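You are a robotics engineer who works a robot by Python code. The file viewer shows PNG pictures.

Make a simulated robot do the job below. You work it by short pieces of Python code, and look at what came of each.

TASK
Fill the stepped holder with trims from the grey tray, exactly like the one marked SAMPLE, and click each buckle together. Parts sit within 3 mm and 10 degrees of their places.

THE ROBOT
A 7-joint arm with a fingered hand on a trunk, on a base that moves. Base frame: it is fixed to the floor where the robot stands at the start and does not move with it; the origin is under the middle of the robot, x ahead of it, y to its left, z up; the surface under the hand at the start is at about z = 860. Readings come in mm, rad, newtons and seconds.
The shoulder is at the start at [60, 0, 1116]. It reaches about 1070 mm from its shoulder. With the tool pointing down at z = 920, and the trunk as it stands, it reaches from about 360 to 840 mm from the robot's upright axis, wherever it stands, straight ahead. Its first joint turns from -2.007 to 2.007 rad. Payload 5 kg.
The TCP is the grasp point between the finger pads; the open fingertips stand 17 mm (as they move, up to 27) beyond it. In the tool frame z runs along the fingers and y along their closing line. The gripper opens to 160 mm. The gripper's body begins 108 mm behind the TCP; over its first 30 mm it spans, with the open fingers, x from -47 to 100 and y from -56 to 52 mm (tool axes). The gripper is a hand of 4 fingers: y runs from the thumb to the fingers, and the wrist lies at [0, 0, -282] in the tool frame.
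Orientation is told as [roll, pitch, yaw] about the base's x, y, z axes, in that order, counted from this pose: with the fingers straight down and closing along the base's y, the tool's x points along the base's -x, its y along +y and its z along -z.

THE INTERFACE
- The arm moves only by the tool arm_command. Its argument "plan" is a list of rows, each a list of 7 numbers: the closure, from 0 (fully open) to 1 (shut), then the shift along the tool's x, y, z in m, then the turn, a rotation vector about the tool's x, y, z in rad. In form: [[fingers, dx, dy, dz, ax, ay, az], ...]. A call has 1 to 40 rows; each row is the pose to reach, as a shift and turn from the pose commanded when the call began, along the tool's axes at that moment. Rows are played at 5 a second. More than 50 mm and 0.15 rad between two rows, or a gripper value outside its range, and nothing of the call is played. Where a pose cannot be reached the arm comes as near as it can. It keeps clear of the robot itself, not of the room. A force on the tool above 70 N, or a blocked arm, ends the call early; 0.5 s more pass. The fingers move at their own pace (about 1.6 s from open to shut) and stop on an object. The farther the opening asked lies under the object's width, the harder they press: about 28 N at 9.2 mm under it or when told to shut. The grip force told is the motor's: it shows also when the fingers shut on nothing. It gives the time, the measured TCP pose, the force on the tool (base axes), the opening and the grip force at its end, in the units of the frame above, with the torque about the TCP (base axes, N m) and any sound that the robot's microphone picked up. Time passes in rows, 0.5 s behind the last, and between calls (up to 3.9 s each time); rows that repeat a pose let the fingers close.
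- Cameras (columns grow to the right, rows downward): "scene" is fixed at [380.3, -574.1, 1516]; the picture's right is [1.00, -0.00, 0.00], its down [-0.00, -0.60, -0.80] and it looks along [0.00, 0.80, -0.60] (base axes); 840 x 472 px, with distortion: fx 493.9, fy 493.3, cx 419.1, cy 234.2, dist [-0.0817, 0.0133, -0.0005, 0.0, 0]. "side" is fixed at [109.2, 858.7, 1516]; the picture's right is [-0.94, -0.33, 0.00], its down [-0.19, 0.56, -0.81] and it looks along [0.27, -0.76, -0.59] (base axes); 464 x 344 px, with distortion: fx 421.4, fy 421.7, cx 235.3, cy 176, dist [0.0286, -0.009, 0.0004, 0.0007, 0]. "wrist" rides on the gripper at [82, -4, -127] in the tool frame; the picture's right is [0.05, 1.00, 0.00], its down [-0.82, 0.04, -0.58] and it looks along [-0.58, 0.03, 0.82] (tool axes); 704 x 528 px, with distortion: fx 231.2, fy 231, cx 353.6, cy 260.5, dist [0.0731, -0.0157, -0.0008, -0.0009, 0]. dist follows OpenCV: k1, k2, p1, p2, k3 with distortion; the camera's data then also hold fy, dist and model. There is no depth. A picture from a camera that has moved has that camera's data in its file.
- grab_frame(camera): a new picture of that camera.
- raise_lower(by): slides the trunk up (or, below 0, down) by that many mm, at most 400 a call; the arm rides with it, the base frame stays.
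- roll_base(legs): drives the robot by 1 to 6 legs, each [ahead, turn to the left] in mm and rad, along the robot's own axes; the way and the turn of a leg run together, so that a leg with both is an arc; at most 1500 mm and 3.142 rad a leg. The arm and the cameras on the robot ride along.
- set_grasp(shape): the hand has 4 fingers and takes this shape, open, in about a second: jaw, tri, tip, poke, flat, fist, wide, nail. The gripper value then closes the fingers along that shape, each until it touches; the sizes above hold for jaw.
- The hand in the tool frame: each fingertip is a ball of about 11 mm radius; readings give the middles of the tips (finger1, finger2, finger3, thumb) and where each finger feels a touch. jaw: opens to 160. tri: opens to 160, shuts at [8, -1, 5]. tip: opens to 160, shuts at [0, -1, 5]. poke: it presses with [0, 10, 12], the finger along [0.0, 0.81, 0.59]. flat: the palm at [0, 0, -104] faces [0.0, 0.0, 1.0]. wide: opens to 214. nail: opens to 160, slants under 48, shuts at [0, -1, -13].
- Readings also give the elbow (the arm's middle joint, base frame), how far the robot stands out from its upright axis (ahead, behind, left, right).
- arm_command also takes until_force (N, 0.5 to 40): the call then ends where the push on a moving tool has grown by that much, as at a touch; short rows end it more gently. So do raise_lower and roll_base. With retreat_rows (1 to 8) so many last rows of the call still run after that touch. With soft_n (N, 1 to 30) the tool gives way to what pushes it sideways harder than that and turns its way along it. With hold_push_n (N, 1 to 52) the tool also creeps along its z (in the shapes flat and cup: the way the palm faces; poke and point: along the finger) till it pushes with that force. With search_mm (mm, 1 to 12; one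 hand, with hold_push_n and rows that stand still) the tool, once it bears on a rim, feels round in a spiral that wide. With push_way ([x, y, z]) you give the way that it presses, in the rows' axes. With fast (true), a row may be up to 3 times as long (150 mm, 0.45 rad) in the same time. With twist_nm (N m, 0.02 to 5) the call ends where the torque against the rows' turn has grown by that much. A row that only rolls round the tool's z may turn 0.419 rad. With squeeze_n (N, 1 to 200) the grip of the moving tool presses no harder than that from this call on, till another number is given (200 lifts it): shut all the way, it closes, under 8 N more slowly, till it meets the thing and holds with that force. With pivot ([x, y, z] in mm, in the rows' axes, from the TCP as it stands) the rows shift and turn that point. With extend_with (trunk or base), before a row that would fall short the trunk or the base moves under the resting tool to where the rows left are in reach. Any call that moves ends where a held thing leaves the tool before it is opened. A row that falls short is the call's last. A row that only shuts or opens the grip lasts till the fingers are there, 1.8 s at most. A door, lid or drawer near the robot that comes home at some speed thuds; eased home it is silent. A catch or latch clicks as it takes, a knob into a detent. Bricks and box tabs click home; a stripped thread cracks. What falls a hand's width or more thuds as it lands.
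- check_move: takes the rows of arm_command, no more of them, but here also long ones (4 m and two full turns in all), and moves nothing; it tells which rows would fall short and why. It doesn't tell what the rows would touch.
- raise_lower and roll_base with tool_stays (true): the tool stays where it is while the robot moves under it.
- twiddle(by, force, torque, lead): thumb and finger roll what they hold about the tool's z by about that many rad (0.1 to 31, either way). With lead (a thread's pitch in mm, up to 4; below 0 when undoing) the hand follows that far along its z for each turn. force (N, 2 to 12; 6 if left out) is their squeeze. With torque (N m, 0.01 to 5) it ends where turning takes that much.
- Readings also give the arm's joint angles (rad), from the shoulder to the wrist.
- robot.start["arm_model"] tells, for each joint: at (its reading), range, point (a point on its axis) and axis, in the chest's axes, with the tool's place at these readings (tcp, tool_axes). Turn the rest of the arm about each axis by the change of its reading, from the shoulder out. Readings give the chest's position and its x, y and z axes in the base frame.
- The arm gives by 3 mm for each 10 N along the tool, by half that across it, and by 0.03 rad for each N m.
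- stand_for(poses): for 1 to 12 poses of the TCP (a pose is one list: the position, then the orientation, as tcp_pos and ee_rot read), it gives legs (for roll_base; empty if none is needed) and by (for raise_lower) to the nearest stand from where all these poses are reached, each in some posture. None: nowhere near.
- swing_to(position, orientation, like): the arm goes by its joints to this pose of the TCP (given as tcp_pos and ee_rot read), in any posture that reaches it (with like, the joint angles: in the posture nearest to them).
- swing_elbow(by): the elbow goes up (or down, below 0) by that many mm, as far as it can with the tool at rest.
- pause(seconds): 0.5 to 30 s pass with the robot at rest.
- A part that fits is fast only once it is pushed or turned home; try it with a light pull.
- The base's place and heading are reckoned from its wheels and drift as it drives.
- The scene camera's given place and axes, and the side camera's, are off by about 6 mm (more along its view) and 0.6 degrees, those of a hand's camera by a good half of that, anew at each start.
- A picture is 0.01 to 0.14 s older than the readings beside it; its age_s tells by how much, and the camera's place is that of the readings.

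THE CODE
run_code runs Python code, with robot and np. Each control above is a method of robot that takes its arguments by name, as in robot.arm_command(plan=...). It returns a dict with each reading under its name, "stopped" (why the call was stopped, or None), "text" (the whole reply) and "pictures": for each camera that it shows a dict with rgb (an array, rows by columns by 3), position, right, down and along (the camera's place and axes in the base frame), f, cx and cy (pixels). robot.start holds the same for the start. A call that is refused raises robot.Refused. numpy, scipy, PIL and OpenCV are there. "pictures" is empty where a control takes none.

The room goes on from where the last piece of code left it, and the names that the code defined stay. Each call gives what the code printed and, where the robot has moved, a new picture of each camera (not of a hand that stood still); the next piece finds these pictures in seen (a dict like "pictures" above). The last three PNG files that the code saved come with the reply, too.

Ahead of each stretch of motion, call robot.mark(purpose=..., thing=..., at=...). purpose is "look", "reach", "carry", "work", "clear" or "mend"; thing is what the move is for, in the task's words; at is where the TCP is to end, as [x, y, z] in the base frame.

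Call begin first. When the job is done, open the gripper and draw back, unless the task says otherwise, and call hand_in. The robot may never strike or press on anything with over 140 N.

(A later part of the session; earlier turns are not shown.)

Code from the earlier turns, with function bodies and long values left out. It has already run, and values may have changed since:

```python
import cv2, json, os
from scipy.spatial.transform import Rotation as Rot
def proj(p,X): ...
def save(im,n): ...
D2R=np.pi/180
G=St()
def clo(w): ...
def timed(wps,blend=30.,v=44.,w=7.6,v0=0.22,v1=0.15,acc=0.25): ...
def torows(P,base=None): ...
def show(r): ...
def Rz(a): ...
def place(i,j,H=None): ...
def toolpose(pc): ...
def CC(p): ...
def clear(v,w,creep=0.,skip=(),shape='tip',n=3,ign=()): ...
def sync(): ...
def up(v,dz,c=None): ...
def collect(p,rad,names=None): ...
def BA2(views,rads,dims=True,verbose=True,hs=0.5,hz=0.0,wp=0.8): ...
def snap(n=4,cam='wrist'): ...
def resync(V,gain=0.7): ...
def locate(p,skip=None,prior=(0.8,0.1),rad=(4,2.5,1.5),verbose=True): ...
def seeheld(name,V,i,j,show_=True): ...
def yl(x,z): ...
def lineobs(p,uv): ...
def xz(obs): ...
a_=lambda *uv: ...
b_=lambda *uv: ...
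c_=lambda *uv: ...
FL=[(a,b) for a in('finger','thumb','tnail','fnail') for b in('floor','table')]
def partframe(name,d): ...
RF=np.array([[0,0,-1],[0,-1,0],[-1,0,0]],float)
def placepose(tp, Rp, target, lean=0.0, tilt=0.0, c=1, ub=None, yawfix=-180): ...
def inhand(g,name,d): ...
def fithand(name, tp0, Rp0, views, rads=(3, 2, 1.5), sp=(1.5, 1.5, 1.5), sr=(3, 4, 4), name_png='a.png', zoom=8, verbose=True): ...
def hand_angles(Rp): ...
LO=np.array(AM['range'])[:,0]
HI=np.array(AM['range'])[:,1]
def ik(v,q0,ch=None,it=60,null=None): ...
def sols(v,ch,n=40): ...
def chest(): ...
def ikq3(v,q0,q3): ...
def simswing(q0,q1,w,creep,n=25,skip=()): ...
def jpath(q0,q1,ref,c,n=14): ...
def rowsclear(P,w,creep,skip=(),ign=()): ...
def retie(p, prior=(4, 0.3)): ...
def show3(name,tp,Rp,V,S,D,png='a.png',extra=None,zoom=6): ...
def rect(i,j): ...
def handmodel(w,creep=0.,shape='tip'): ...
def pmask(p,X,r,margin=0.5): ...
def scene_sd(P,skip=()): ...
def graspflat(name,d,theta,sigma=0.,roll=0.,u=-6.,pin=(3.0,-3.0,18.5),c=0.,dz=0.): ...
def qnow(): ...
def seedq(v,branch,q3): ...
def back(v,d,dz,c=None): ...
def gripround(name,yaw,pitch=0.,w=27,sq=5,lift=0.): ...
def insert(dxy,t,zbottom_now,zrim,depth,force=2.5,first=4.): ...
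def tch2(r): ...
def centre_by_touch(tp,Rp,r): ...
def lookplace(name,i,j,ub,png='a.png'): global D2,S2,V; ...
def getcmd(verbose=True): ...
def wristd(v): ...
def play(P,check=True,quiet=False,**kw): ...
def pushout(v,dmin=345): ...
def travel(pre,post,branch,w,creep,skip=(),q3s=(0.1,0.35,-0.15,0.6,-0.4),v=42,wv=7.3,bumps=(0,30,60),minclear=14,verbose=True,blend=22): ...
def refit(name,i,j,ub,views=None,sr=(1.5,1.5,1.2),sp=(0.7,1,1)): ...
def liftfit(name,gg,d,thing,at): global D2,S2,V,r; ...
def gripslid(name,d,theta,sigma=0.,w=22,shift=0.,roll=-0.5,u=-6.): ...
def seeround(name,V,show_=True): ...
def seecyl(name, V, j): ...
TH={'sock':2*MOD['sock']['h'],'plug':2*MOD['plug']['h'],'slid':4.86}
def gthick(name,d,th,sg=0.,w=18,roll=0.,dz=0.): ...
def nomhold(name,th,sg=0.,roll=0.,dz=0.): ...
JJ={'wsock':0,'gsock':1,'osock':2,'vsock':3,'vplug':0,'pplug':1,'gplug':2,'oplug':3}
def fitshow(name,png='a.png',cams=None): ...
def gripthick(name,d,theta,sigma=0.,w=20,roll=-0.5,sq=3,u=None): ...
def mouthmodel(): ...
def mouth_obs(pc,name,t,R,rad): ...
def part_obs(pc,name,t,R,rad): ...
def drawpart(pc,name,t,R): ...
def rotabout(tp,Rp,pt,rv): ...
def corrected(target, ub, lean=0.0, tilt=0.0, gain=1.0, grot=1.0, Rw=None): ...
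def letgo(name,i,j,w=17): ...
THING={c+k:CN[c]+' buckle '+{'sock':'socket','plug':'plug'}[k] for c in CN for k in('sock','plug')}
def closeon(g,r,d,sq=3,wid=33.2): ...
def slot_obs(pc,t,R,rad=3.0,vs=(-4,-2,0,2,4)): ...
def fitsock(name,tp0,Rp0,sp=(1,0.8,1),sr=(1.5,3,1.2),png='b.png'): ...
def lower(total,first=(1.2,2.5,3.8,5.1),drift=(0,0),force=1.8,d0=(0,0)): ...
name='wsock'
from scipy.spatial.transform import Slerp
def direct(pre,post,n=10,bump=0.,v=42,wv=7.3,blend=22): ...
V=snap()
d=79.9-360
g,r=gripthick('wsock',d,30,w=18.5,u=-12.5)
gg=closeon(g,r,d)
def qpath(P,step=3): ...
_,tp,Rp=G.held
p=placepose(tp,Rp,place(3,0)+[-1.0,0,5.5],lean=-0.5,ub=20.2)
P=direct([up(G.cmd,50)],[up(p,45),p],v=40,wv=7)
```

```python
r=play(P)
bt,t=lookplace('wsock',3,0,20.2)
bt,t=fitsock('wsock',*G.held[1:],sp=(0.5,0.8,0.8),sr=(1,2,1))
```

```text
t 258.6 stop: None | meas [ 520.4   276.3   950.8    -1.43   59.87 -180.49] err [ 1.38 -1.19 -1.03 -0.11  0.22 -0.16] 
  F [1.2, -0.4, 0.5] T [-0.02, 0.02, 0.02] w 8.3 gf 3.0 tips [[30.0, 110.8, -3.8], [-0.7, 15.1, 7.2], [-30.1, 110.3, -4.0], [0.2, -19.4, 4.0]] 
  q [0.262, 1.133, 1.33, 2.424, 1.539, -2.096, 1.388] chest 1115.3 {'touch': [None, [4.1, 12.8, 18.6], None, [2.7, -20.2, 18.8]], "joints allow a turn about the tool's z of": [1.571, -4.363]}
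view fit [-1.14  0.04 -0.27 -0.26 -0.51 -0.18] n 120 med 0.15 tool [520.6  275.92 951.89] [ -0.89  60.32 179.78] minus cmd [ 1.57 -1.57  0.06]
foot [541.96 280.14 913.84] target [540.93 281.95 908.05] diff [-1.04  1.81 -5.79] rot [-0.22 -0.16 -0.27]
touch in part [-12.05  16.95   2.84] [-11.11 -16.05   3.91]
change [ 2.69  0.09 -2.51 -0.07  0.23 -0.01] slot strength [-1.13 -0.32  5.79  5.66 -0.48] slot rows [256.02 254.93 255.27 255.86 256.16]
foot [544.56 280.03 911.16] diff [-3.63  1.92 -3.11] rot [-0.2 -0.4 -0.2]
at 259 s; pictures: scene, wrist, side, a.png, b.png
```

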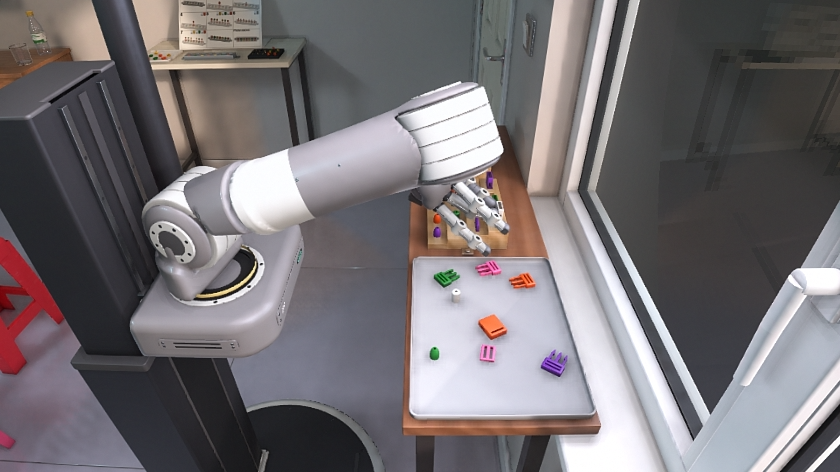

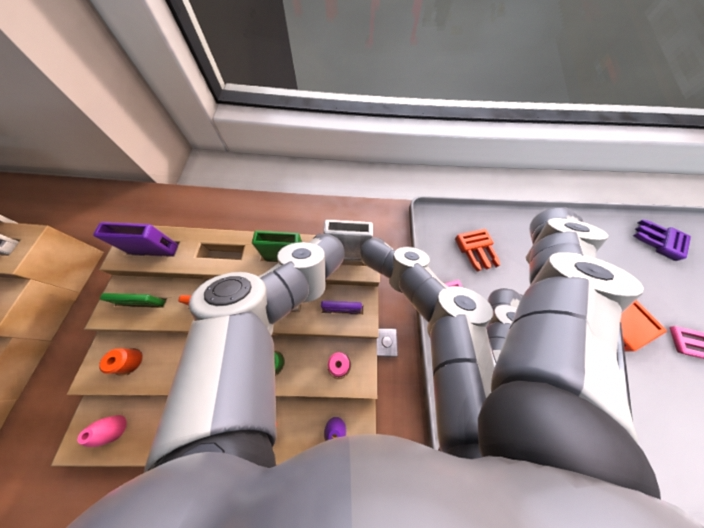

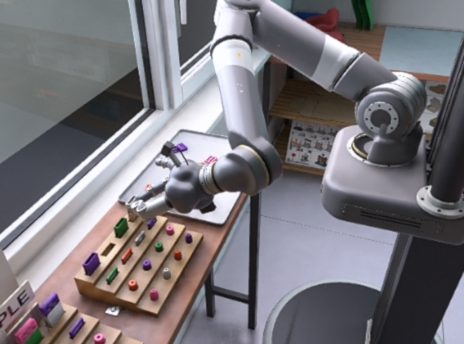

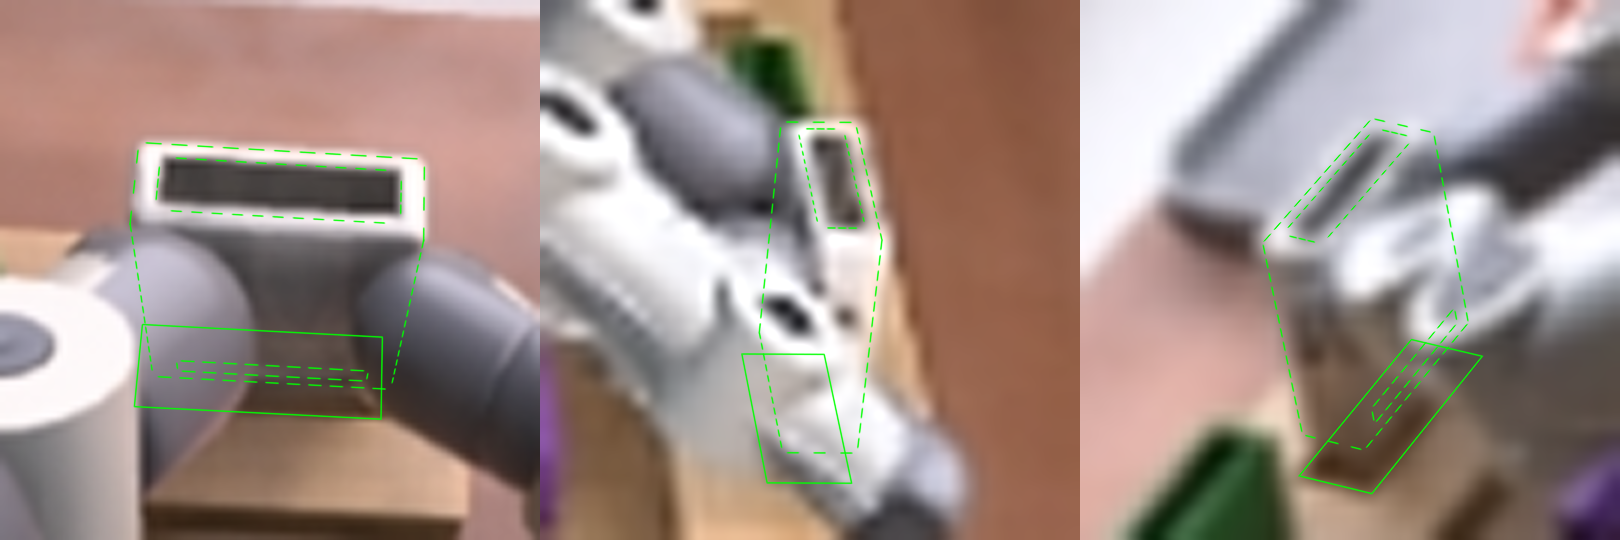

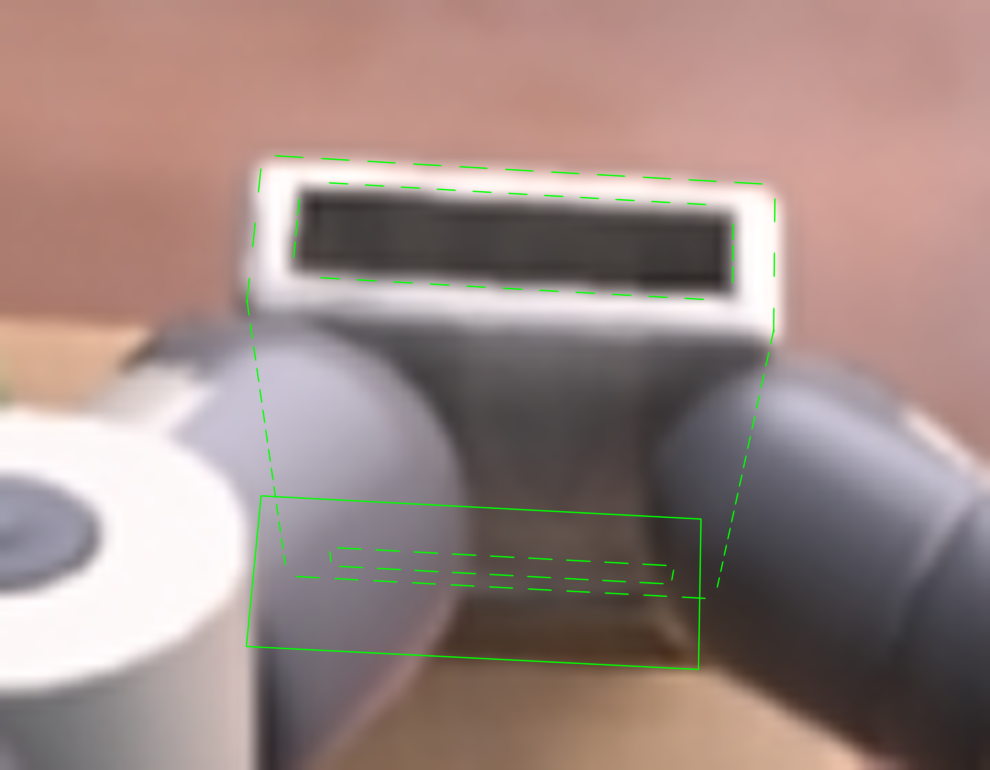

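```python
G.held=('wsock',tp,Rp);pc=CC(V);t,R=toolpose(pc)
def prof(name):
    _,tp,Rp=G.held;pc=CC(V);t,R=toolpose(pc)
    a=proj(pc,t+R@(tp+Rp@[15.42,0,5.93]));b=proj(pc,t+R@(tp+Rp@[19.5,0,5.9]));c=proj(pc,place(3,JJ[name])-[6.58,0,0]);print('slot',a,'foot edge',b,'rim',c)
    x=int(round(a[0]))
    for y in range(int(a[1])-5,int(c[1])+4): print(y,V['rgb'][y,x-3:x+4].mean(0).round())
prof('wsock')
im=V['rgb'][235:275,325:372].astype(float);im=np.clip((im-40)*3,0,255).astype(np.uint8);save(cv2.resize(im,None,fx=18,fy=18,interpolation=cv2.INTER_CUBIC),'a.png')
```

```text
slot [346.9  257.33] foot edge [346.83 259.4 ] rim [344.53 264.32]
252 [92. 79. 75.]
253 [93. 80. 76.]
254 [91. 78. 74.]
255 [90. 77. 73.]
256 [90. 77. 74.]
257 [94. 82. 80.]
258 [92. 81. 79.]
259 [78. 66. 61.]
260 [74. 59. 52.]
261 [76. 59. 50.]
262 [75. 57. 46.]
263 [74. 55. 43.]
264 [82. 61. 47.]
265 [108.  83.  67.]
266 [122.  95.  79.]
267 [124.  97.  80.]
at 259 s; pictures: a.png
```

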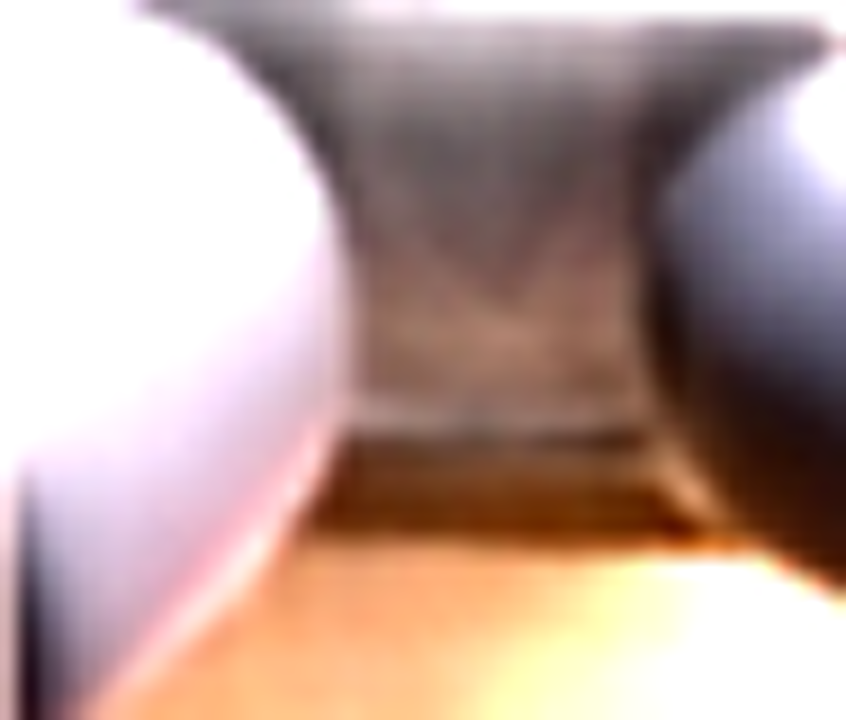

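```python
def setslot(name,row):
    _,tp,Rp=G.held;pc=CC(V);t,R=toolpose(pc)
    f=lambda a:proj(pc,t+R@(lambda o:o[0]+o[1]@[15.42,0,5.93])(rotabout(tp,Rp,np.array([-20.2,0,0]),[0,a,0])))[1]-row
    a=-f(0)/(f(1)-f(0));tp,Rp=rotabout(tp,Rp,np.array([-20.2,0,0]),[0,a,0]);G.held=(name,tp,Rp)
    bt=t+R@(tp+Rp@[20.2,0,0]);print('turned',a,'foot',bt,'diff',place(3,JJ[name])-bt,'rot',Rot.from_matrix(R@Rp@(Rz(G.H[3])@RF).T).as_rotvec()/D2R);return bt
bt=setslot('wsock',259.0)
e=place(3,0)+[-0.5,0,0]-bt;b=G.cmd.copy();b[:3]+=[e[0],e[1]*0.95,-3]
r=play([G.cmd+(b-G.cmd)*0.6,b])
bt,t=lookplace('wsock',3,0,20.2);prof('wsock')
```

```text
turned -2.6306142985161234 foot [540.11 280.16 913.88] diff [ 0.82  1.8  -5.83] rot [-0.21  2.47 -0.27]
t 259.3 stop: None | meas [ 520.2   279.6   949.3    -1.32   59.76 -180.38] err [ 0.86  0.4   0.47  0.01  0.1  -0.05] 
  F [0.2, -0.3, 0.1] T [-0.01, 0.01, 0.02] w 8.3 gf 3.8 tips [[30.0, 110.8, -3.8], [-0.7, 15.1, 7.2], [-30.1, 110.3, -4.0], [0.2, -19.4, 4.0]] 
  q [0.25, 1.133, 1.321, 2.417, 1.539, -2.098, 1.395] chest 1115.3 {'touch': [None, [3.6, 12.9, 19.9], None, [1.9, -20.3, 19.2]], "joints allow a turn about the tool's z of": [1.571, -4.363]}
view fit [-0.89 -0.11  0.02 -0.27 -0.4  -0.13] n 119 med 0.17 tool [520.11 278.78 949.49] [ -0.85  60.12 179.83] minus cmd [ 0.77 -0.42  0.66]
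foot [539.49 283.01 911.41] target [540.93 281.95 908.05] diff [ 1.44 -1.05 -3.36] rot [-0.22  2.67 -0.26]
touch in part [-10.88  17.02   1.54] [-10.05 -16.16   3.5 ]
slot [346.8  258.97] foot edge [346.72 261.23] rim [347.96 262.63]
253 [91. 78. 73.]
254 [89. 77. 72.]
255 [89. 76. 71.]
256 [89. 77. 72.]
257 [93. 82. 78.]
258 [91. 79. 77.]
259 [76. 64. 60.]
260 [69. 55. 48.]
261 [68. 52. 43.]
262 [75. 55. 44.]
263 [98. 76. 61.]
264 [107.  83.  68.]
265 [111.  87.  71.]
at 259 s; pictures: scene, wrist, side, a.png
```

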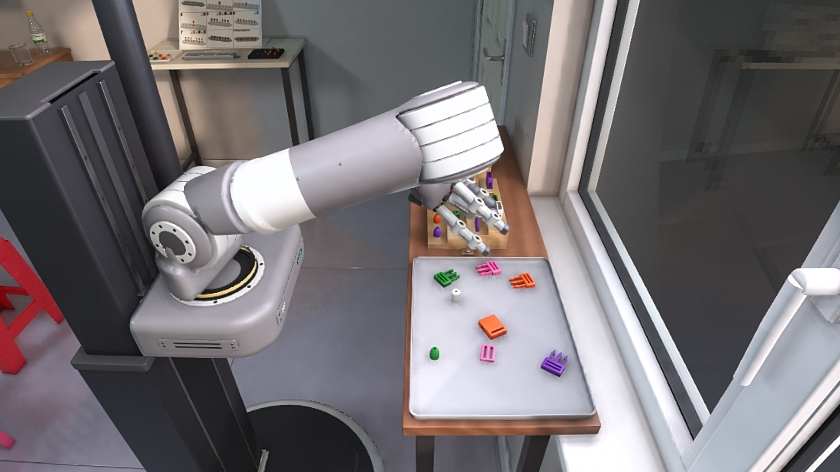

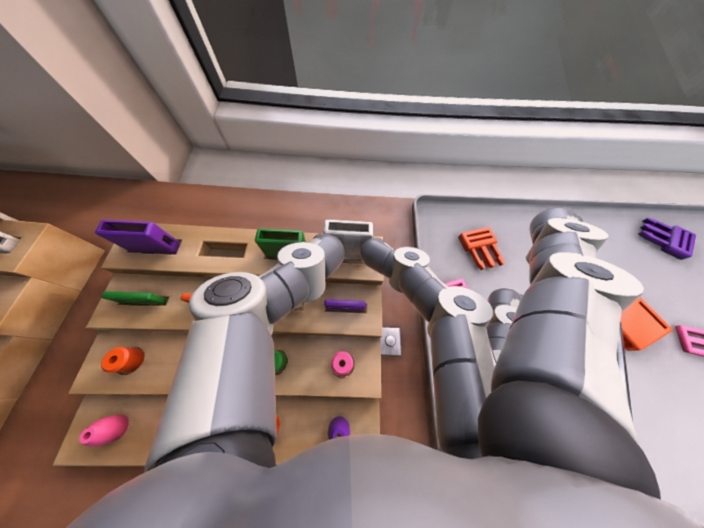

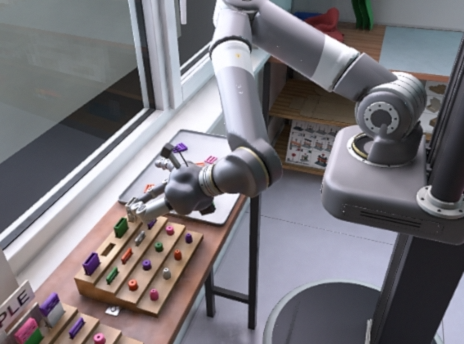

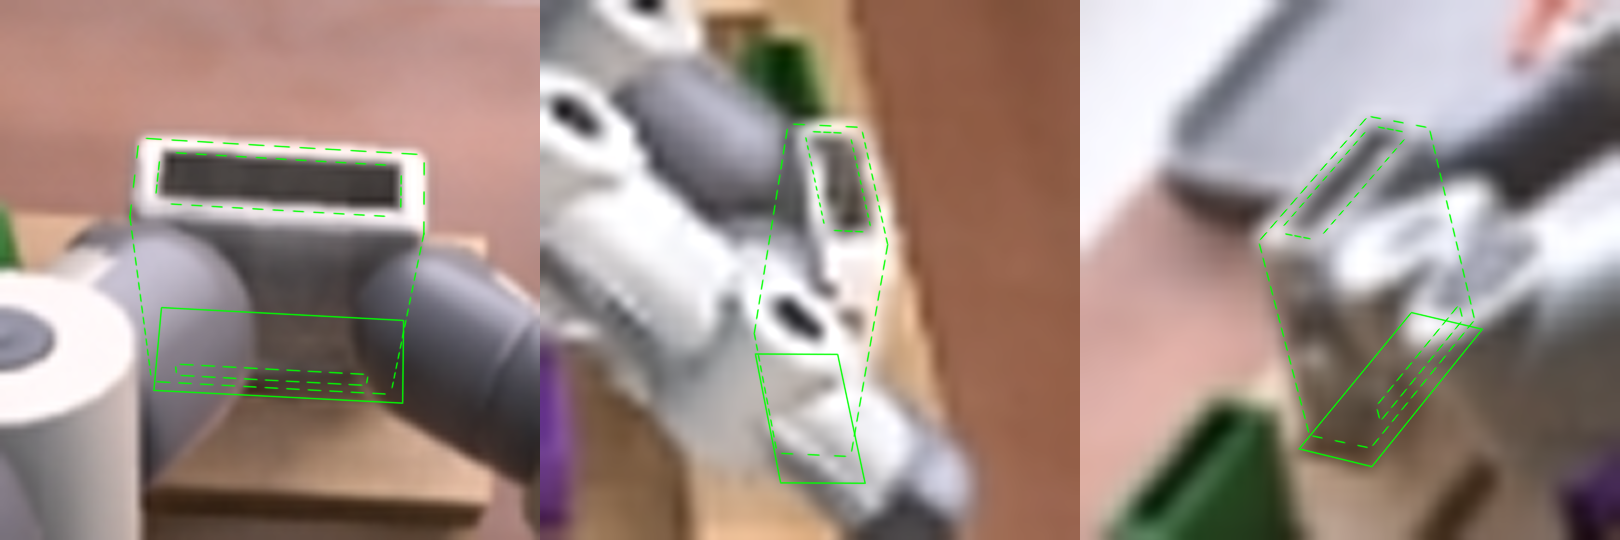

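```python
bt,t=lookplace('wsock',3,0,20.2);print(V['r']['tcp_pos'],V['r']['joint angles'],V['r']['time_s'])
```

```text
view fit [-0.84 -0.11  0.03 -0.27 -0.39 -0.12] n 119 med 0.17 tool [520.13 278.78 949.48] [ -0.86  60.1  179.83] minus cmd [ 0.79 -0.41  0.65]
foot [539.5  283.01 911.39] target [540.93 281.95 908.05] diff [ 1.43 -1.06 -3.34] rot [-0.22  2.69 -0.25]
touch in part [-10.88  17.02   1.54] [-10.05 -16.16   3.5 ]
[520.2, 279.6, 949.3] [0.25, 1.133, 1.321, 2.417, 1.539, -2.098, 1.395] 259.3
at 259 s; pictures: a.png
```

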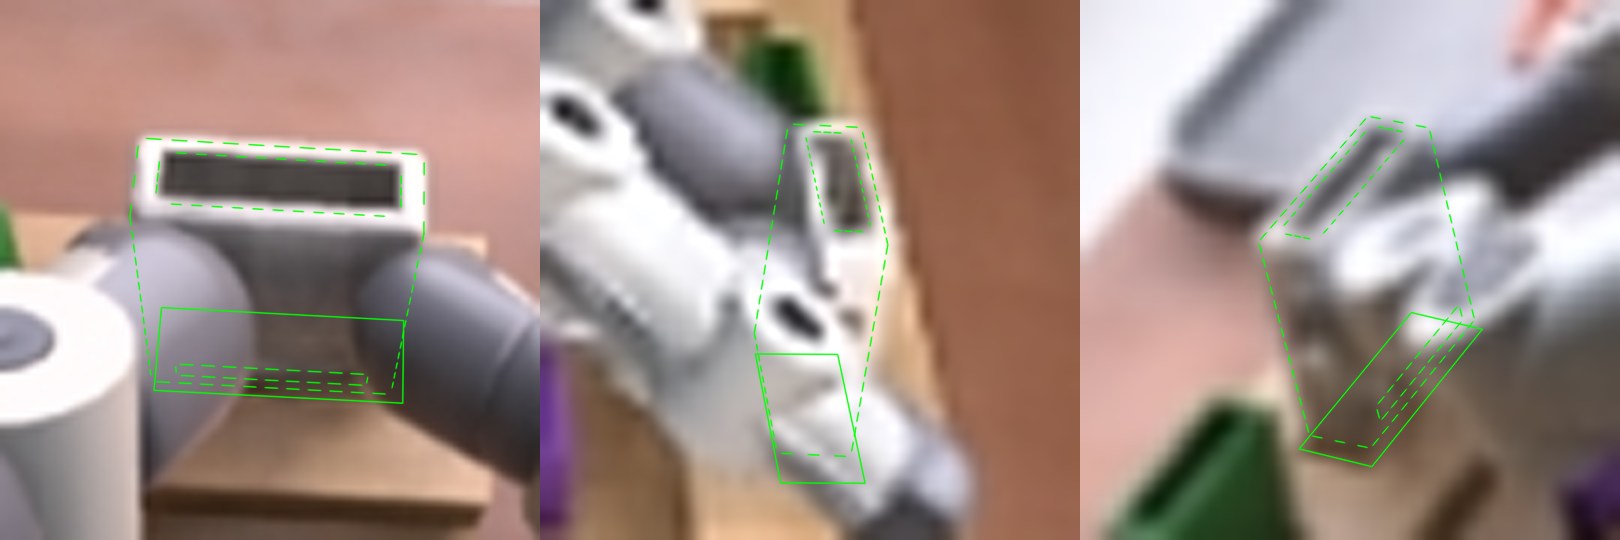

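```python
r=lower(12,first=(0.8,2,3.2,4.4,5.6),d0=(0.85,-1.0))
bt,t=lookplace('wsock',3,0,20.2)
```

```text
t 261.2 stop: None | meas [ 521.7   277.1   937.4    -1.32   59.76 -180.38] err [ 1.51 -1.1   0.57  0.01  0.1  -0.05] 
  F [-0.3, 0.0, 0.4] T [-0.03, -0.02, 0.01] w 8.3 gf 2.6 tips [[30.0, 110.8, -3.8], [-0.7, 15.1, 7.2], [-30.1, 110.3, -4.0], [0.2, -19.4, 4.0]] 
  q [0.243, 1.155, 1.293, 2.416, 1.513, -2.105, 1.407] chest 1114.2 {'touch': [None, [3.7, 12.9, 18.9], None, [1.6, -21.4, 18.8]], "joints allow a turn about the tool's z of": [1.571, -4.363]}
went 11.899999999999977
view fit [-2.05  0.2   0.18 -0.16 -0.46 -0.05] n 120 med 0.17 tool [520.71 277.49 937.9 ] [ -1.04  60.23 179.7 ] minus cmd [ 0.51 -0.7   1.08]
foot [540.15 281.79 899.87] target [540.93 281.95 908.05] diff [0.78 0.16 8.18] rot [-0.13  2.56 -0.22]
touch in part [-11.43  17.04   2.38] [ -9.98 -17.25   4.02]
at 261 s; pictures: scene, wrist, side, a.png
```

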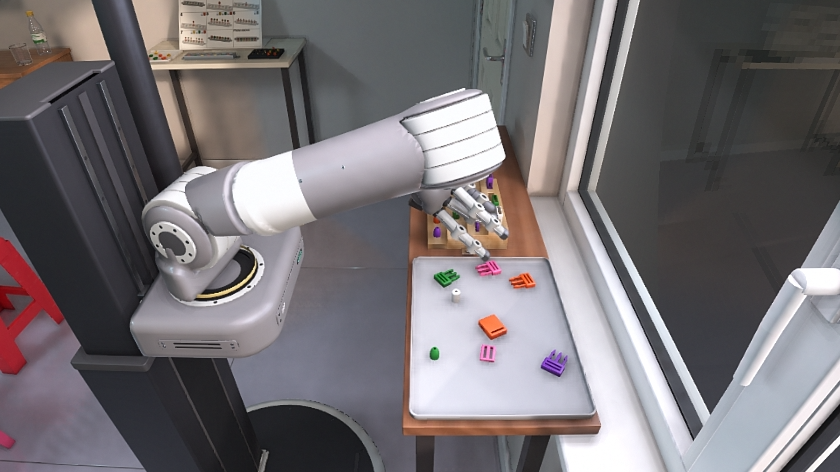

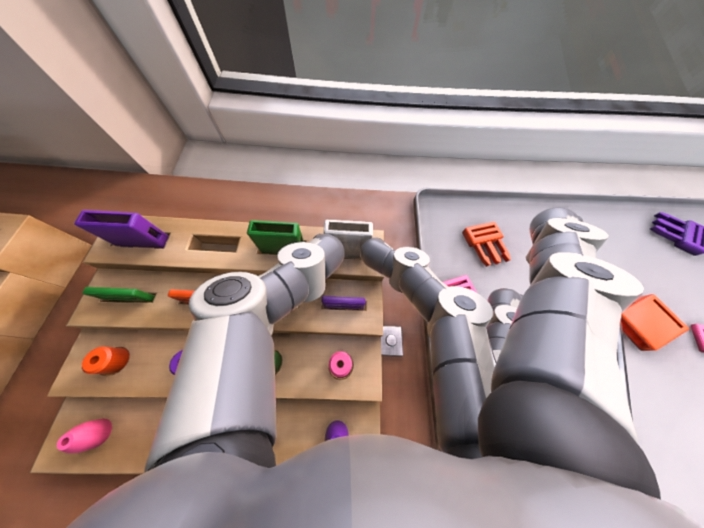

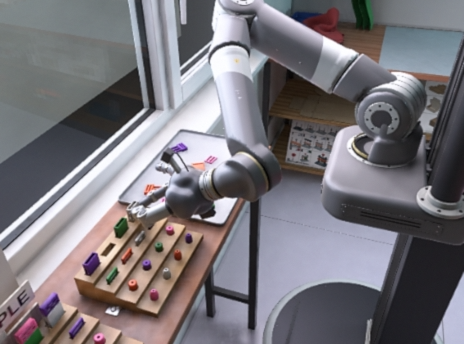

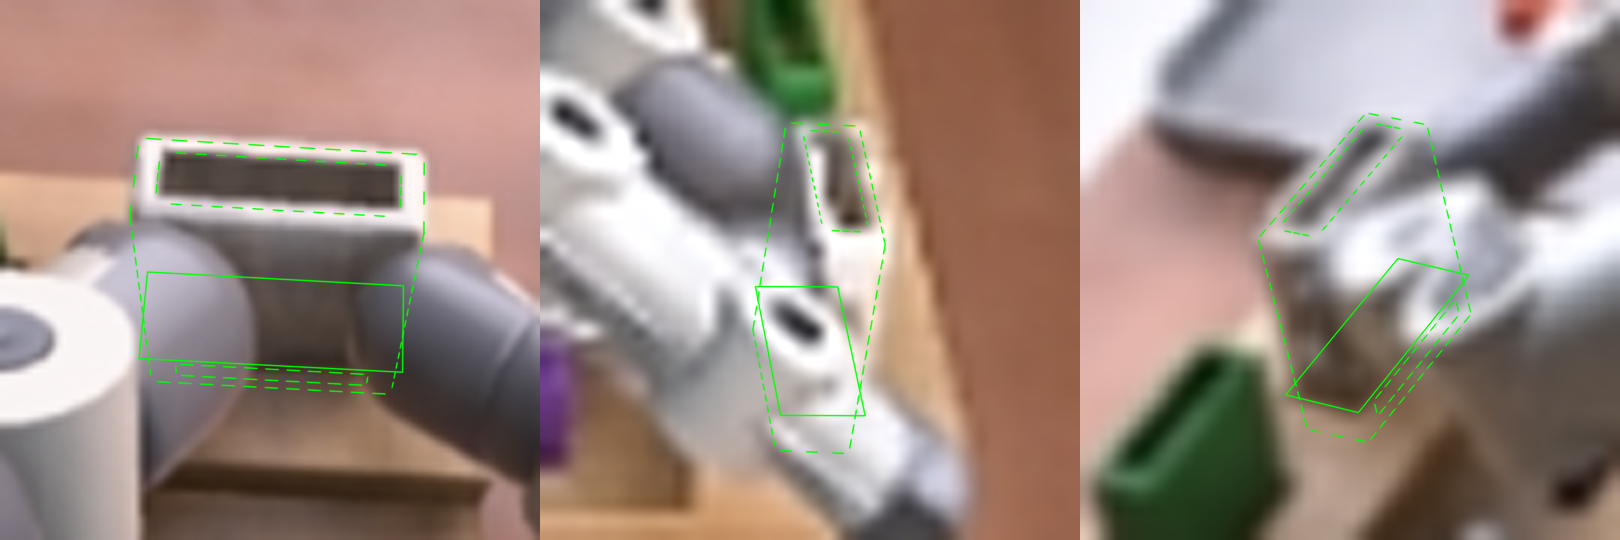

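```python
r=letgo('wsock',3,0);show(r)
name='osock';d=G.P[name][2]
for th in(26,28,30,32):
  for sg in(0,-3,3):
    g=graspflat(name,d,th,sg,-0.5,u=-14,pin=(3.0,-3.3,18.5),c=clo(19),dz=TH['sock']-4.4);print(th,sg,clear(g,19,0.05,skip=(name,),ign=FL,n=2),clear(g,9,0.6,skip=(name,),ign=FL,n=2))
g=graspflat(name,d,30,0,-0.5,u=-14,pin=(3.0,-3.3,18.5),c=clo(19),dz=TH['sock']-4.4)
pre=[back(G.cmd,8,15),back(G.cmd,10,60,clo(19))];post=[up(g,75),up(g,14)]
P1=direct(pre,post);o=qpath(P1);print(rowsclear(P1[2:-3],19,0.2,ign=FL))
P2=travel(pre,post,2,19,0.2);o=qpath(P2);print(np.round(P2[::2]));print(rowsclear(P2[2:-3],19,0.2,ign=FL))
```

```text
t 262.4 stop: None | meas [ 518.4   277.5   936.6    -1.32   59.87 -180.49] err [ 0.21 -0.7  -0.53  0.01  0.22 -0.16] 
  F [-0.5, -1.2, -0.1] T [-0.02, -0.01, 0.02] w 17.2 gf 0.1 tips [[29.8, 124.7, -14.5], [0.2, 19.1, 5.7], [-29.3, 125.0, -15.7], [-0.1, -20.5, 3.8]] 
  q [0.237, 1.152, 1.292, 2.419, 1.518, -2.108, 1.417] chest 1114.2 {"joints allow a turn about the tool's z of": [1.571, -4.363]}
26 0 [(5.0, 'idle+', 'oplug'), (14.9, 'idle+', 'floor')] [(1.6, 'idle+', 'oplug'), (6.6, 'idle+', 'floor')]
26 -3 [(7.5, 'idle+', 'oplug'), (14.9, 'idle+', 'floor')] [(6.4, 'idle+', 'oplug'), (6.6, 'idle+', 'floor')]
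26 3 [(4.5, 'idle+', 'oplug'), (14.9, 'idle+', 'floor')] [(-1.5, 'idle+', 'oplug'), (6.6, 'idle+', 'floor')]
28 0 [(3.6, 'idle+', 'oplug'), (13.6, 'idle+', 'floor')] [(0.7, 'idle+', 'oplug'), (5.4, 'idle+', 'floor')]
28 -3 [(6.1, 'idle+', 'oplug'), (13.6, 'idle+', 'floor')] [(5.4, 'idle+', 'floor'), (5.7, 'idle+', 'oplug')]
28 3 [(3.3, 'idle+', 'oplug'), (13.6, 'idle+', 'floor')] [(-2.4, 'idle+', 'oplug'), (5.4, 'idle+', 'floor')]
30 0 [(2.3, 'idle+', 'oplug'), (12.3, 'idle+', 'floor')] [(-0.0, 'idle+', 'oplug'), (4.3, 'idle+', 'floor')]
30 -3 [(4.8, 'idle+', 'oplug'), (12.3, 'idle+', 'floor')] [(4.3, 'idle+', 'floor'), (5.1, 'idle+', 'oplug')]
30 3 [(2.0, 'idle+', 'oplug'), (12.3, 'idle+', 'floor')] [(-3.2, 'idle+', 'oplug'), (4.3, 'idle+', 'floor')]
32 0 [(0.9, 'idle+', 'oplug'), (11.0, 'idle+', 'floor')] [(-0.6, 'idle+', 'oplug'), (3.2, 'idle+', 'floor')]
32 -3 [(3.5, 'idle+', 'oplug'), (11.0, 'idle+', 'floor')] [(3.2, 'idle+', 'floor'), (4.2, 'idle+', 'oplug')]
32 3 [(0.7, 'idle+', 'oplug'), (11.0, 'idle+', 'floor')] [(-4.0, 'idle+', 'oplug'), (3.2, 'idle+', 'floor')]
rows 25 wrist min 323 every row is in reach
q end [ 0.72  1.35  1.56  2.23  2.38 -2.4  -1.23] elbow [ 370. -218. 1200.] min margin [1.16 1.36 0.74 0.07 0.36 0.46 1.59] max step 0.21 err 0.0001 elbow zmin 1200.0 xmax 412.0
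((40.5, 'tnail', 'Hwsock'), [507.0, 235.0, 992.0])
Traceback (most recent call last):
  File "code116", line 9, in <module>
    P2=travel(pre,post,2,19,0.2);o=qpath(P2);print(np.round(P2[::2]));print(rowsclear(P2[2:-3],19,0.2,ign=FL))
  File "code63", line 42, in travel
    raise RuntimeError('no path %d'%len(cands))
RuntimeError: no path 0
at 262 s; pictures: scene, wrist, side
```

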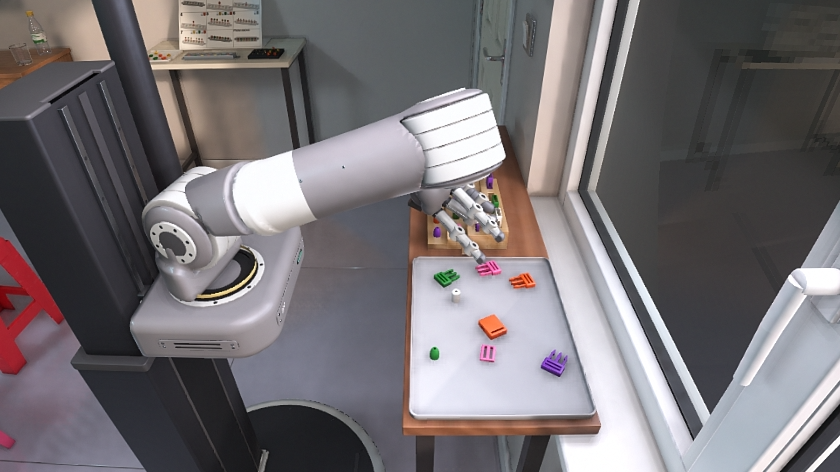

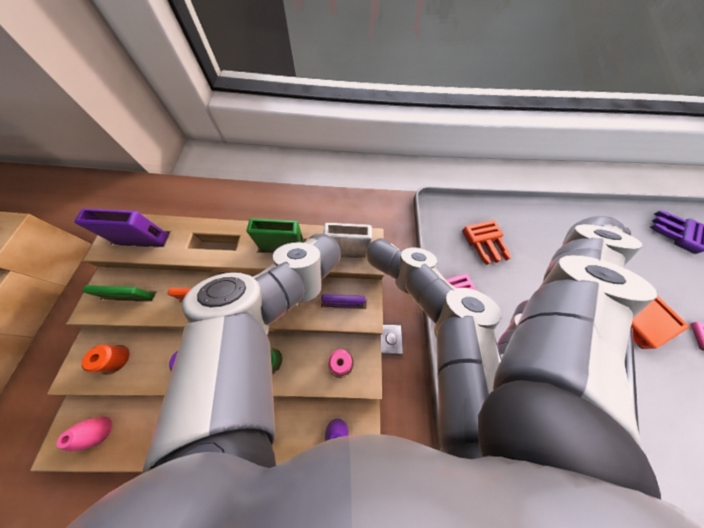

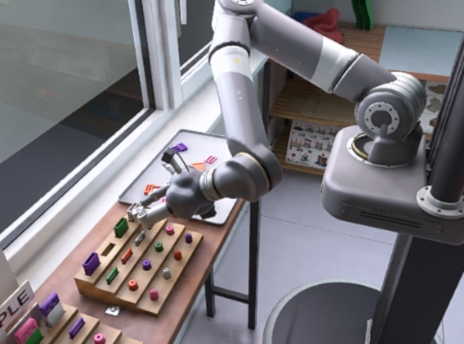

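```python
def direct(pre,post,n=10,bump=0.,xb=0.,v=42,wv=7.3,blend=22):
    a=np.array(pre[-1]);b=np.array(post[0]);sl=Slerp([0,1],Rot.from_euler('xyz',np.array([a[3:6],b[3:6]])*D2R));W=[];prev=a[3:6]
    for s_ in np.linspace(0,1,n+1)[1:-1]:
        x=a+(b-a)*s_;e=sl(s_).as_euler('xyz')/D2R;e+=360*np.round((prev-e)/360);prev=e;x[3:6]=e;x[2]+=bump*np.sin(np.pi*s_);x[0]+=xb*np.sin(np.pi*s_);W.append(x)
    dy=360*np.round((prev[2]-b[5])/360);po=[np.array(x)+[0,0,0,0,0,dy,0] for x in post]
    P=timed([G.cmd]+pre+W+po,blend,v=v,w=wv)
    txt=robot.check_move(plan=torows(P[np.unique(np.linspace(0,len(P)-1,min(40,len(P))).round().astype(int))]))['text']
    print('rows',len(P),'wrist min',round(min(wristd(x) for x in P)),txt.split('\n')[0] if 'every row' in txt else txt);return P
g=graspflat(name,d,30,-3,-0.5,u=-14,pin=(3.0,-3.3,18.5),c=clo(19),dz=TH['sock']-4.4);post=[up(g,75),up(g,14)]
P=direct(pre,post,xb=30);o=qpath(P);print(rowsclear(P[2:-3],19,0.2,ign=FL),rowsclear(P,19,0.2,ign=FL))
assert o[:,7].max()<0.01
robot.mark(purpose='reach',thing=THING[name],at=[float(x) for x in g[:3]])
r=play(P)
V=snap();S2=snap(4,'scene');D2=snap(4,'side');print(resync(V));v=fitshow(name)
```

```text
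rows 25 wrist min 333 every row is in reach
q end [ 0.71  1.31  1.54  2.21  2.39 -2.36 -1.21] elbow [ 371. -213. 1212.] min margin [1.18 1.36 0.76 0.1  0.35 0.5  1.59] max step 0.23 err 0.0001 elbow zmin 1210.0 xmax 412.0
((33.0, 'tnail', 'Hwsock'), [523.0, 235.0, 992.0]) ((7.7, 'fnail', 'Hwsock'), [513.0, 278.0, 950.0])
t 267.8 stop: None | meas [500.3   39.3  905.4   -0.57 -30.08 -66.06] err [ 0.76 -1.5   0.17 -0.07 -0.08 -0.01] 
  F [-0.6, 0.2, -0.3] T [0.0, -0.03, -0.01] w 18.3 gf 0.0 tips [[29.8, 124.7, -14.5], [0.1, 20.0, 6.4], [-29.3, 125.0, -15.7], [-0.8, -21.6, 3.7]] 
  q [0.707, 1.285, 1.522, 2.206, 2.37, -2.304, -1.248] chest 1114.9 {"joints allow a turn about the tool's z of": [5.061, -2.094]}
[ 0.29 -1.02  0.23]
osock was [505.42  20.85 -63.06] fit [505.06  20.06 -63.03  -0.  ] n [62] med 0.20887239884633213
at 268 s; pictures: scene, wrist, side, a.png
```

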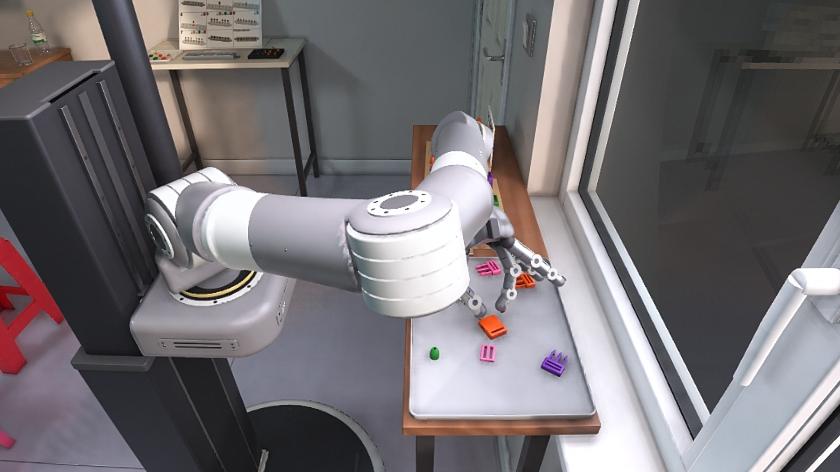

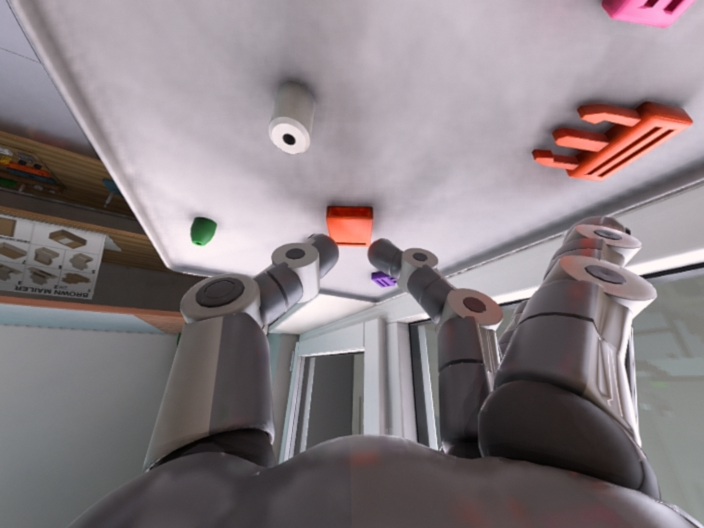

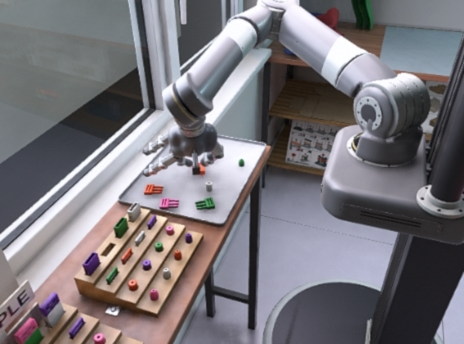

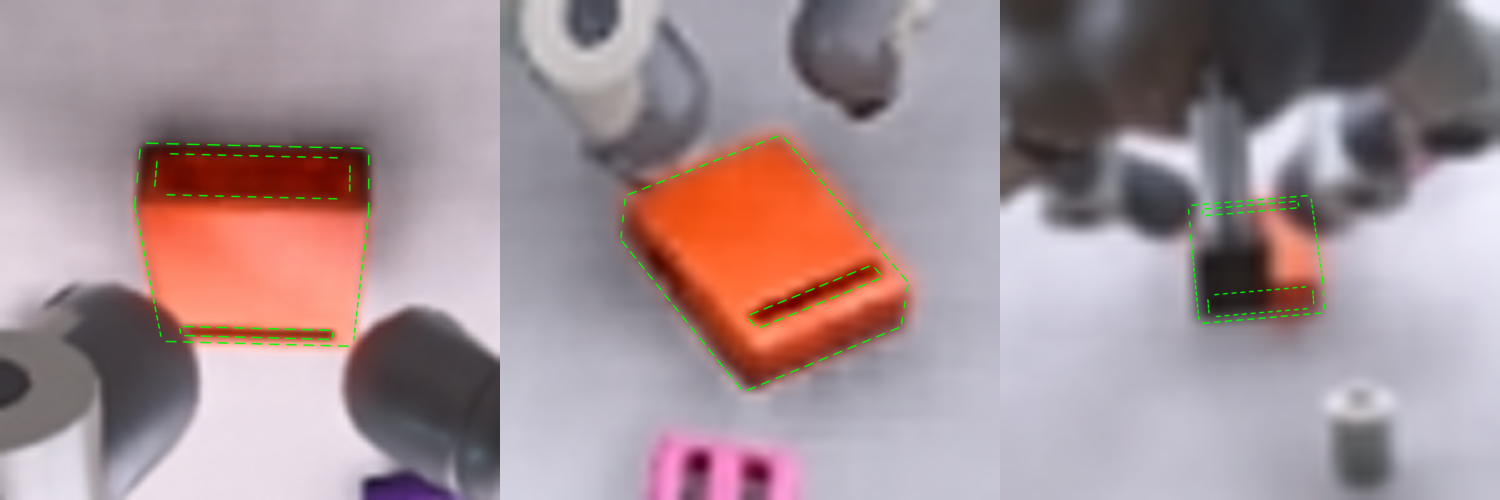

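```python
G.P['osock']=np.array([505.1,20.2,-63.05]);d=-63.05
g,r=gripthick('osock',d,30,sigma=-3,w=18.5,u=-14)
gg=closeon(g,r,d)
if gg is not None: liftfit('osock',gg,d,THING['osock'],[520,384,944])
```

```text
t 270.2 stop: stopped in row 9: the force on the tool changed by as much as was asked; the commanded pose now lies on the row's line, as far along as the tool got | meas [499.9   40.3  891.4   -0.52 -30.08 -66.06] err [ 0.    0.    0.   -0.02 -0.08 -0.01] 
  F [0.0, -0.1, 0.8] T [-0.04, 0.04, 0.0] w 18.6 gf 0.0 tips [[29.8, 124.7, -14.5], [0.1, 20.0, 6.4], [-29.3, 125.0, -15.7], [-0.8, -21.6, 3.7]] 
  q [0.7, 1.306, 1.494, 2.21, 2.332, -2.292, -1.244] chest 1114.9 {'touch': [None, None, None, [6.8, -21.1, 13.9]], "joints allow a turn about the tool's z of": [5.061, -2.094], 'stopped in row 9': "the force on the tool changed by as much as was asked; the commanded pose now lies on the row's line, as far along as the tool got"}
planned z 891.2325885346729 touch [None, None, None, [6.8, -21.1, 13.9]]
t 271.4 stop: None | meas [499.7   39.6  892.2   -0.52 -30.08 -66.06] err [ 0.48 -0.55  0.48 -0.02 -0.08 -0.01] 
  F [0.0, -0.6, 1.4] T [0.0, -0.01, -0.01] w 9.3 gf 2.9 tips [[30.3, 119.0, -10.5], [-0.4, 15.6, 6.7], [-30.1, 118.3, -8.9], [-0.2, -19.2, 3.2]] 
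  q [0.7, 1.304, 1.496, 2.21, 2.334, -2.29, -1.244] chest 1114.9 {'touch': [None, [1.6, 12.7, 17.8], None, [7.2, -20.6, 18.3]], "joints allow a turn about the tool's z of": [5.061, -2.094]}
t 273.1 stop: None | meas [499.7   41.3  921.3   -0.52 -30.02 -66.18] err [ 0.48  1.15 -0.42 -0.02 -0.02 -0.13] 
  F [-0.6, 0.4, 0.5] T [0.04, 0.02, -0.02] w 9.4 gf 2.9 tips [[30.2, 111.2, -5.0], [-0.4, 15.6, 6.7], [-30.3, 112.6, -5.6], [-0.2, -19.2, 3.2]] 
  q [0.712, 1.234, 1.541, 2.203, 2.4, -2.278, -1.276] chest 1114.9 {'touch': [None, [0.2, 13.5, 17.6], None, [8.3, -21.5, 19.0]], "joints allow a turn about the tool's z of": [5.061, -2.094]}
[-6.97 -3.91 28.85] [ -0.5 -30.   -0. ]
in-hand change [ 0.23  0.27 -0.63  0.37  0.86  2.6 ] sd [0.74 0.3  0.45 0.73 0.58 0.82] n [28, 67, 0] cam off [-0.04  0.62  0.3   0.    0.    0.  ]
[-6.86 -3.63 29.51] [ -0.91 -30.87  -2.39]
touch in part [-11.3   17.8    6.36]
touch in part [-19.27 -16.91   1.49]
at 273 s; pictures: scene, wrist, side, a.png
```

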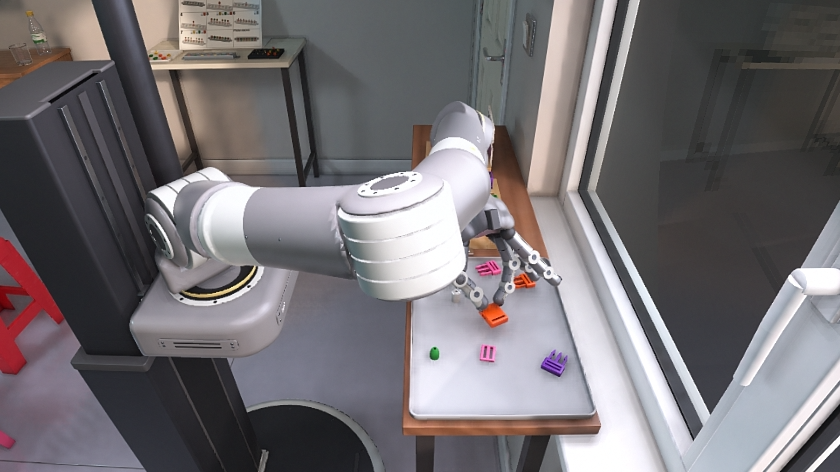

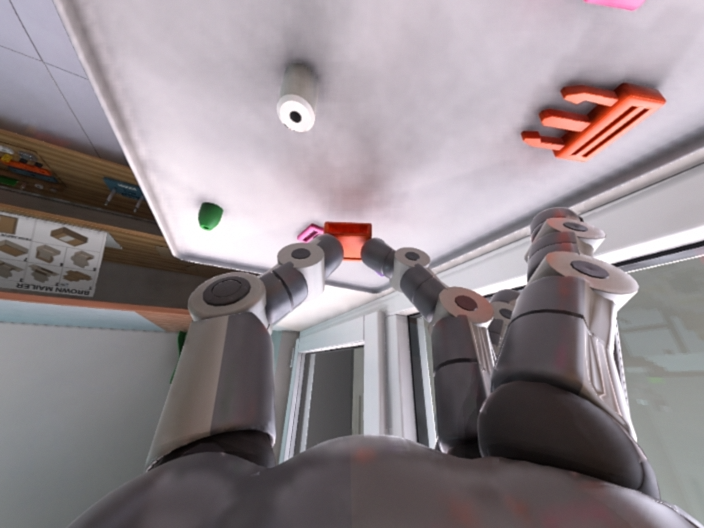

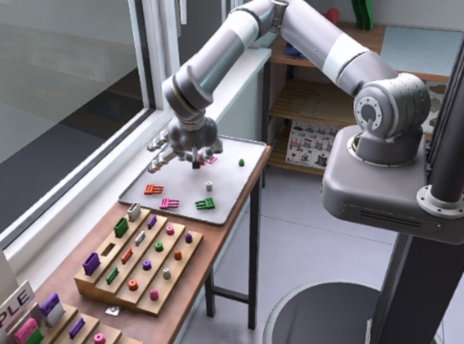

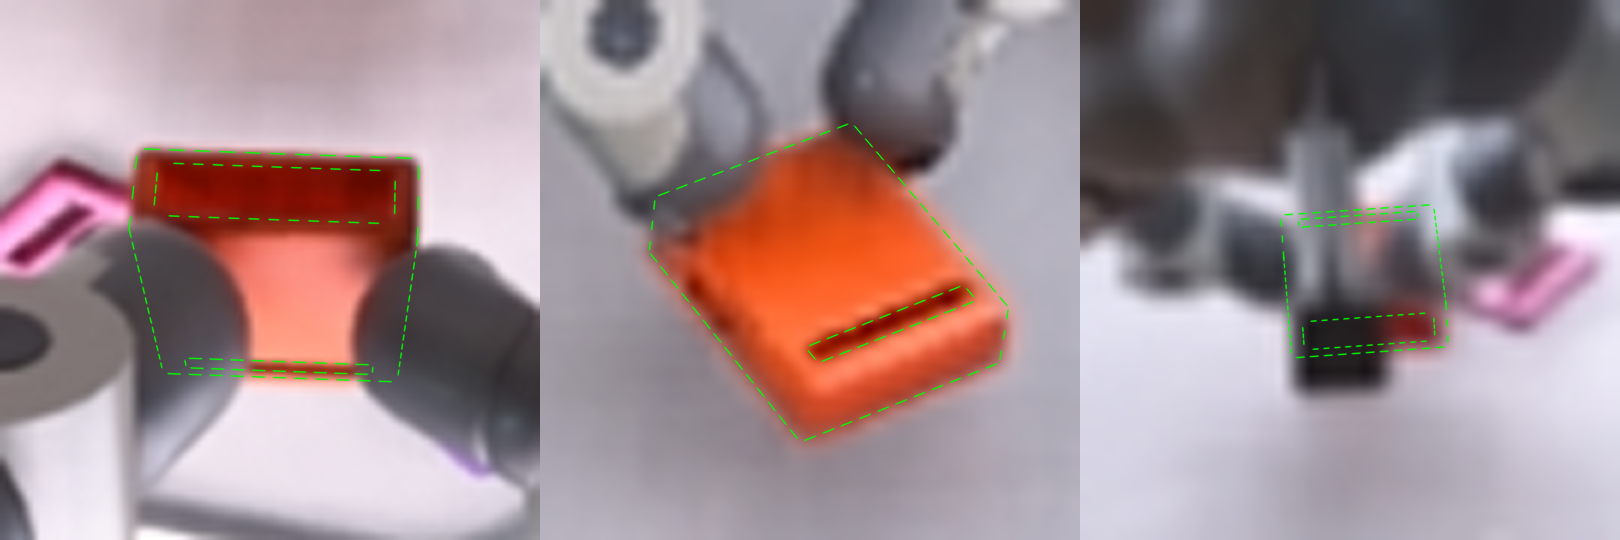

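```python
_,tp,Rp=G.held
for tilt in(0,-1,-2,-3,-4,-5):
    p=placepose(tp,Rp,place(3,2)-[0,0,6],tilt=tilt,ub=20.2);print(tilt,np.round(p,1),clear(p,10,0.6,n=3),clear(p,17,0.3,n=1))
```

```text
0 [ 519.4  380.9  943.1   -5.6   59.  -184.1    1. ] [(-7.4, 'idle-', 'Hvslid'), (6.6, 'idle-', 'step2'), (7.4, 'finger', 'Hgsock')] [(-4.9, 'idle-', 'Hvslid')]
-1 [ 519.4  381.6  943.1   -3.6   59.1 -182.5    1. ] [(-5.4, 'idle-', 'Hvslid'), (7.9, 'finger', 'Hgsock'), (8.6, 'idle-', 'step2')] [(-2.9, 'idle-', 'Hvslid')]
-2 [ 519.4  382.3  943.2   -1.7   59.1 -180.8    1. ] [(-3.4, 'idle-', 'Hvslid'), (8.5, 'finger', 'Hgsock'), (10.4, 'idle-', 'step3')] [(-0.9, 'idle-', 'Hvslid')]
-3 [ 519.4  383.   943.3    0.3   59.1 -179.1    1. ] [(-1.5, 'idle-', 'Hvslid'), (9.0, 'finger', 'Hgsock'), (11.4, 'idle-', 'step3')] [(1.2, 'idle-', 'Hvslid')]
-4 [ 519.4  383.7  943.3    2.2   59.1 -177.4    1. ] [(0.5, 'idle-', 'Hvslid'), (9.6, 'finger', 'Hgsock'), (11.3, 'thumb', 'Hvsock')] [(3.3, 'idle-', 'Hvslid')]
-5 [ 519.4  384.4  943.3    4.2   59.  -175.8    1. ] [(2.5, 'idle-', 'Hvslid'), (10.2, 'finger', 'Hgsock'), (10.7, 'thumb', 'Hvsock')] [(5.3, 'idle-', 'Hvslid')]
at 273 s; pictures: none, as the robot has not moved
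```

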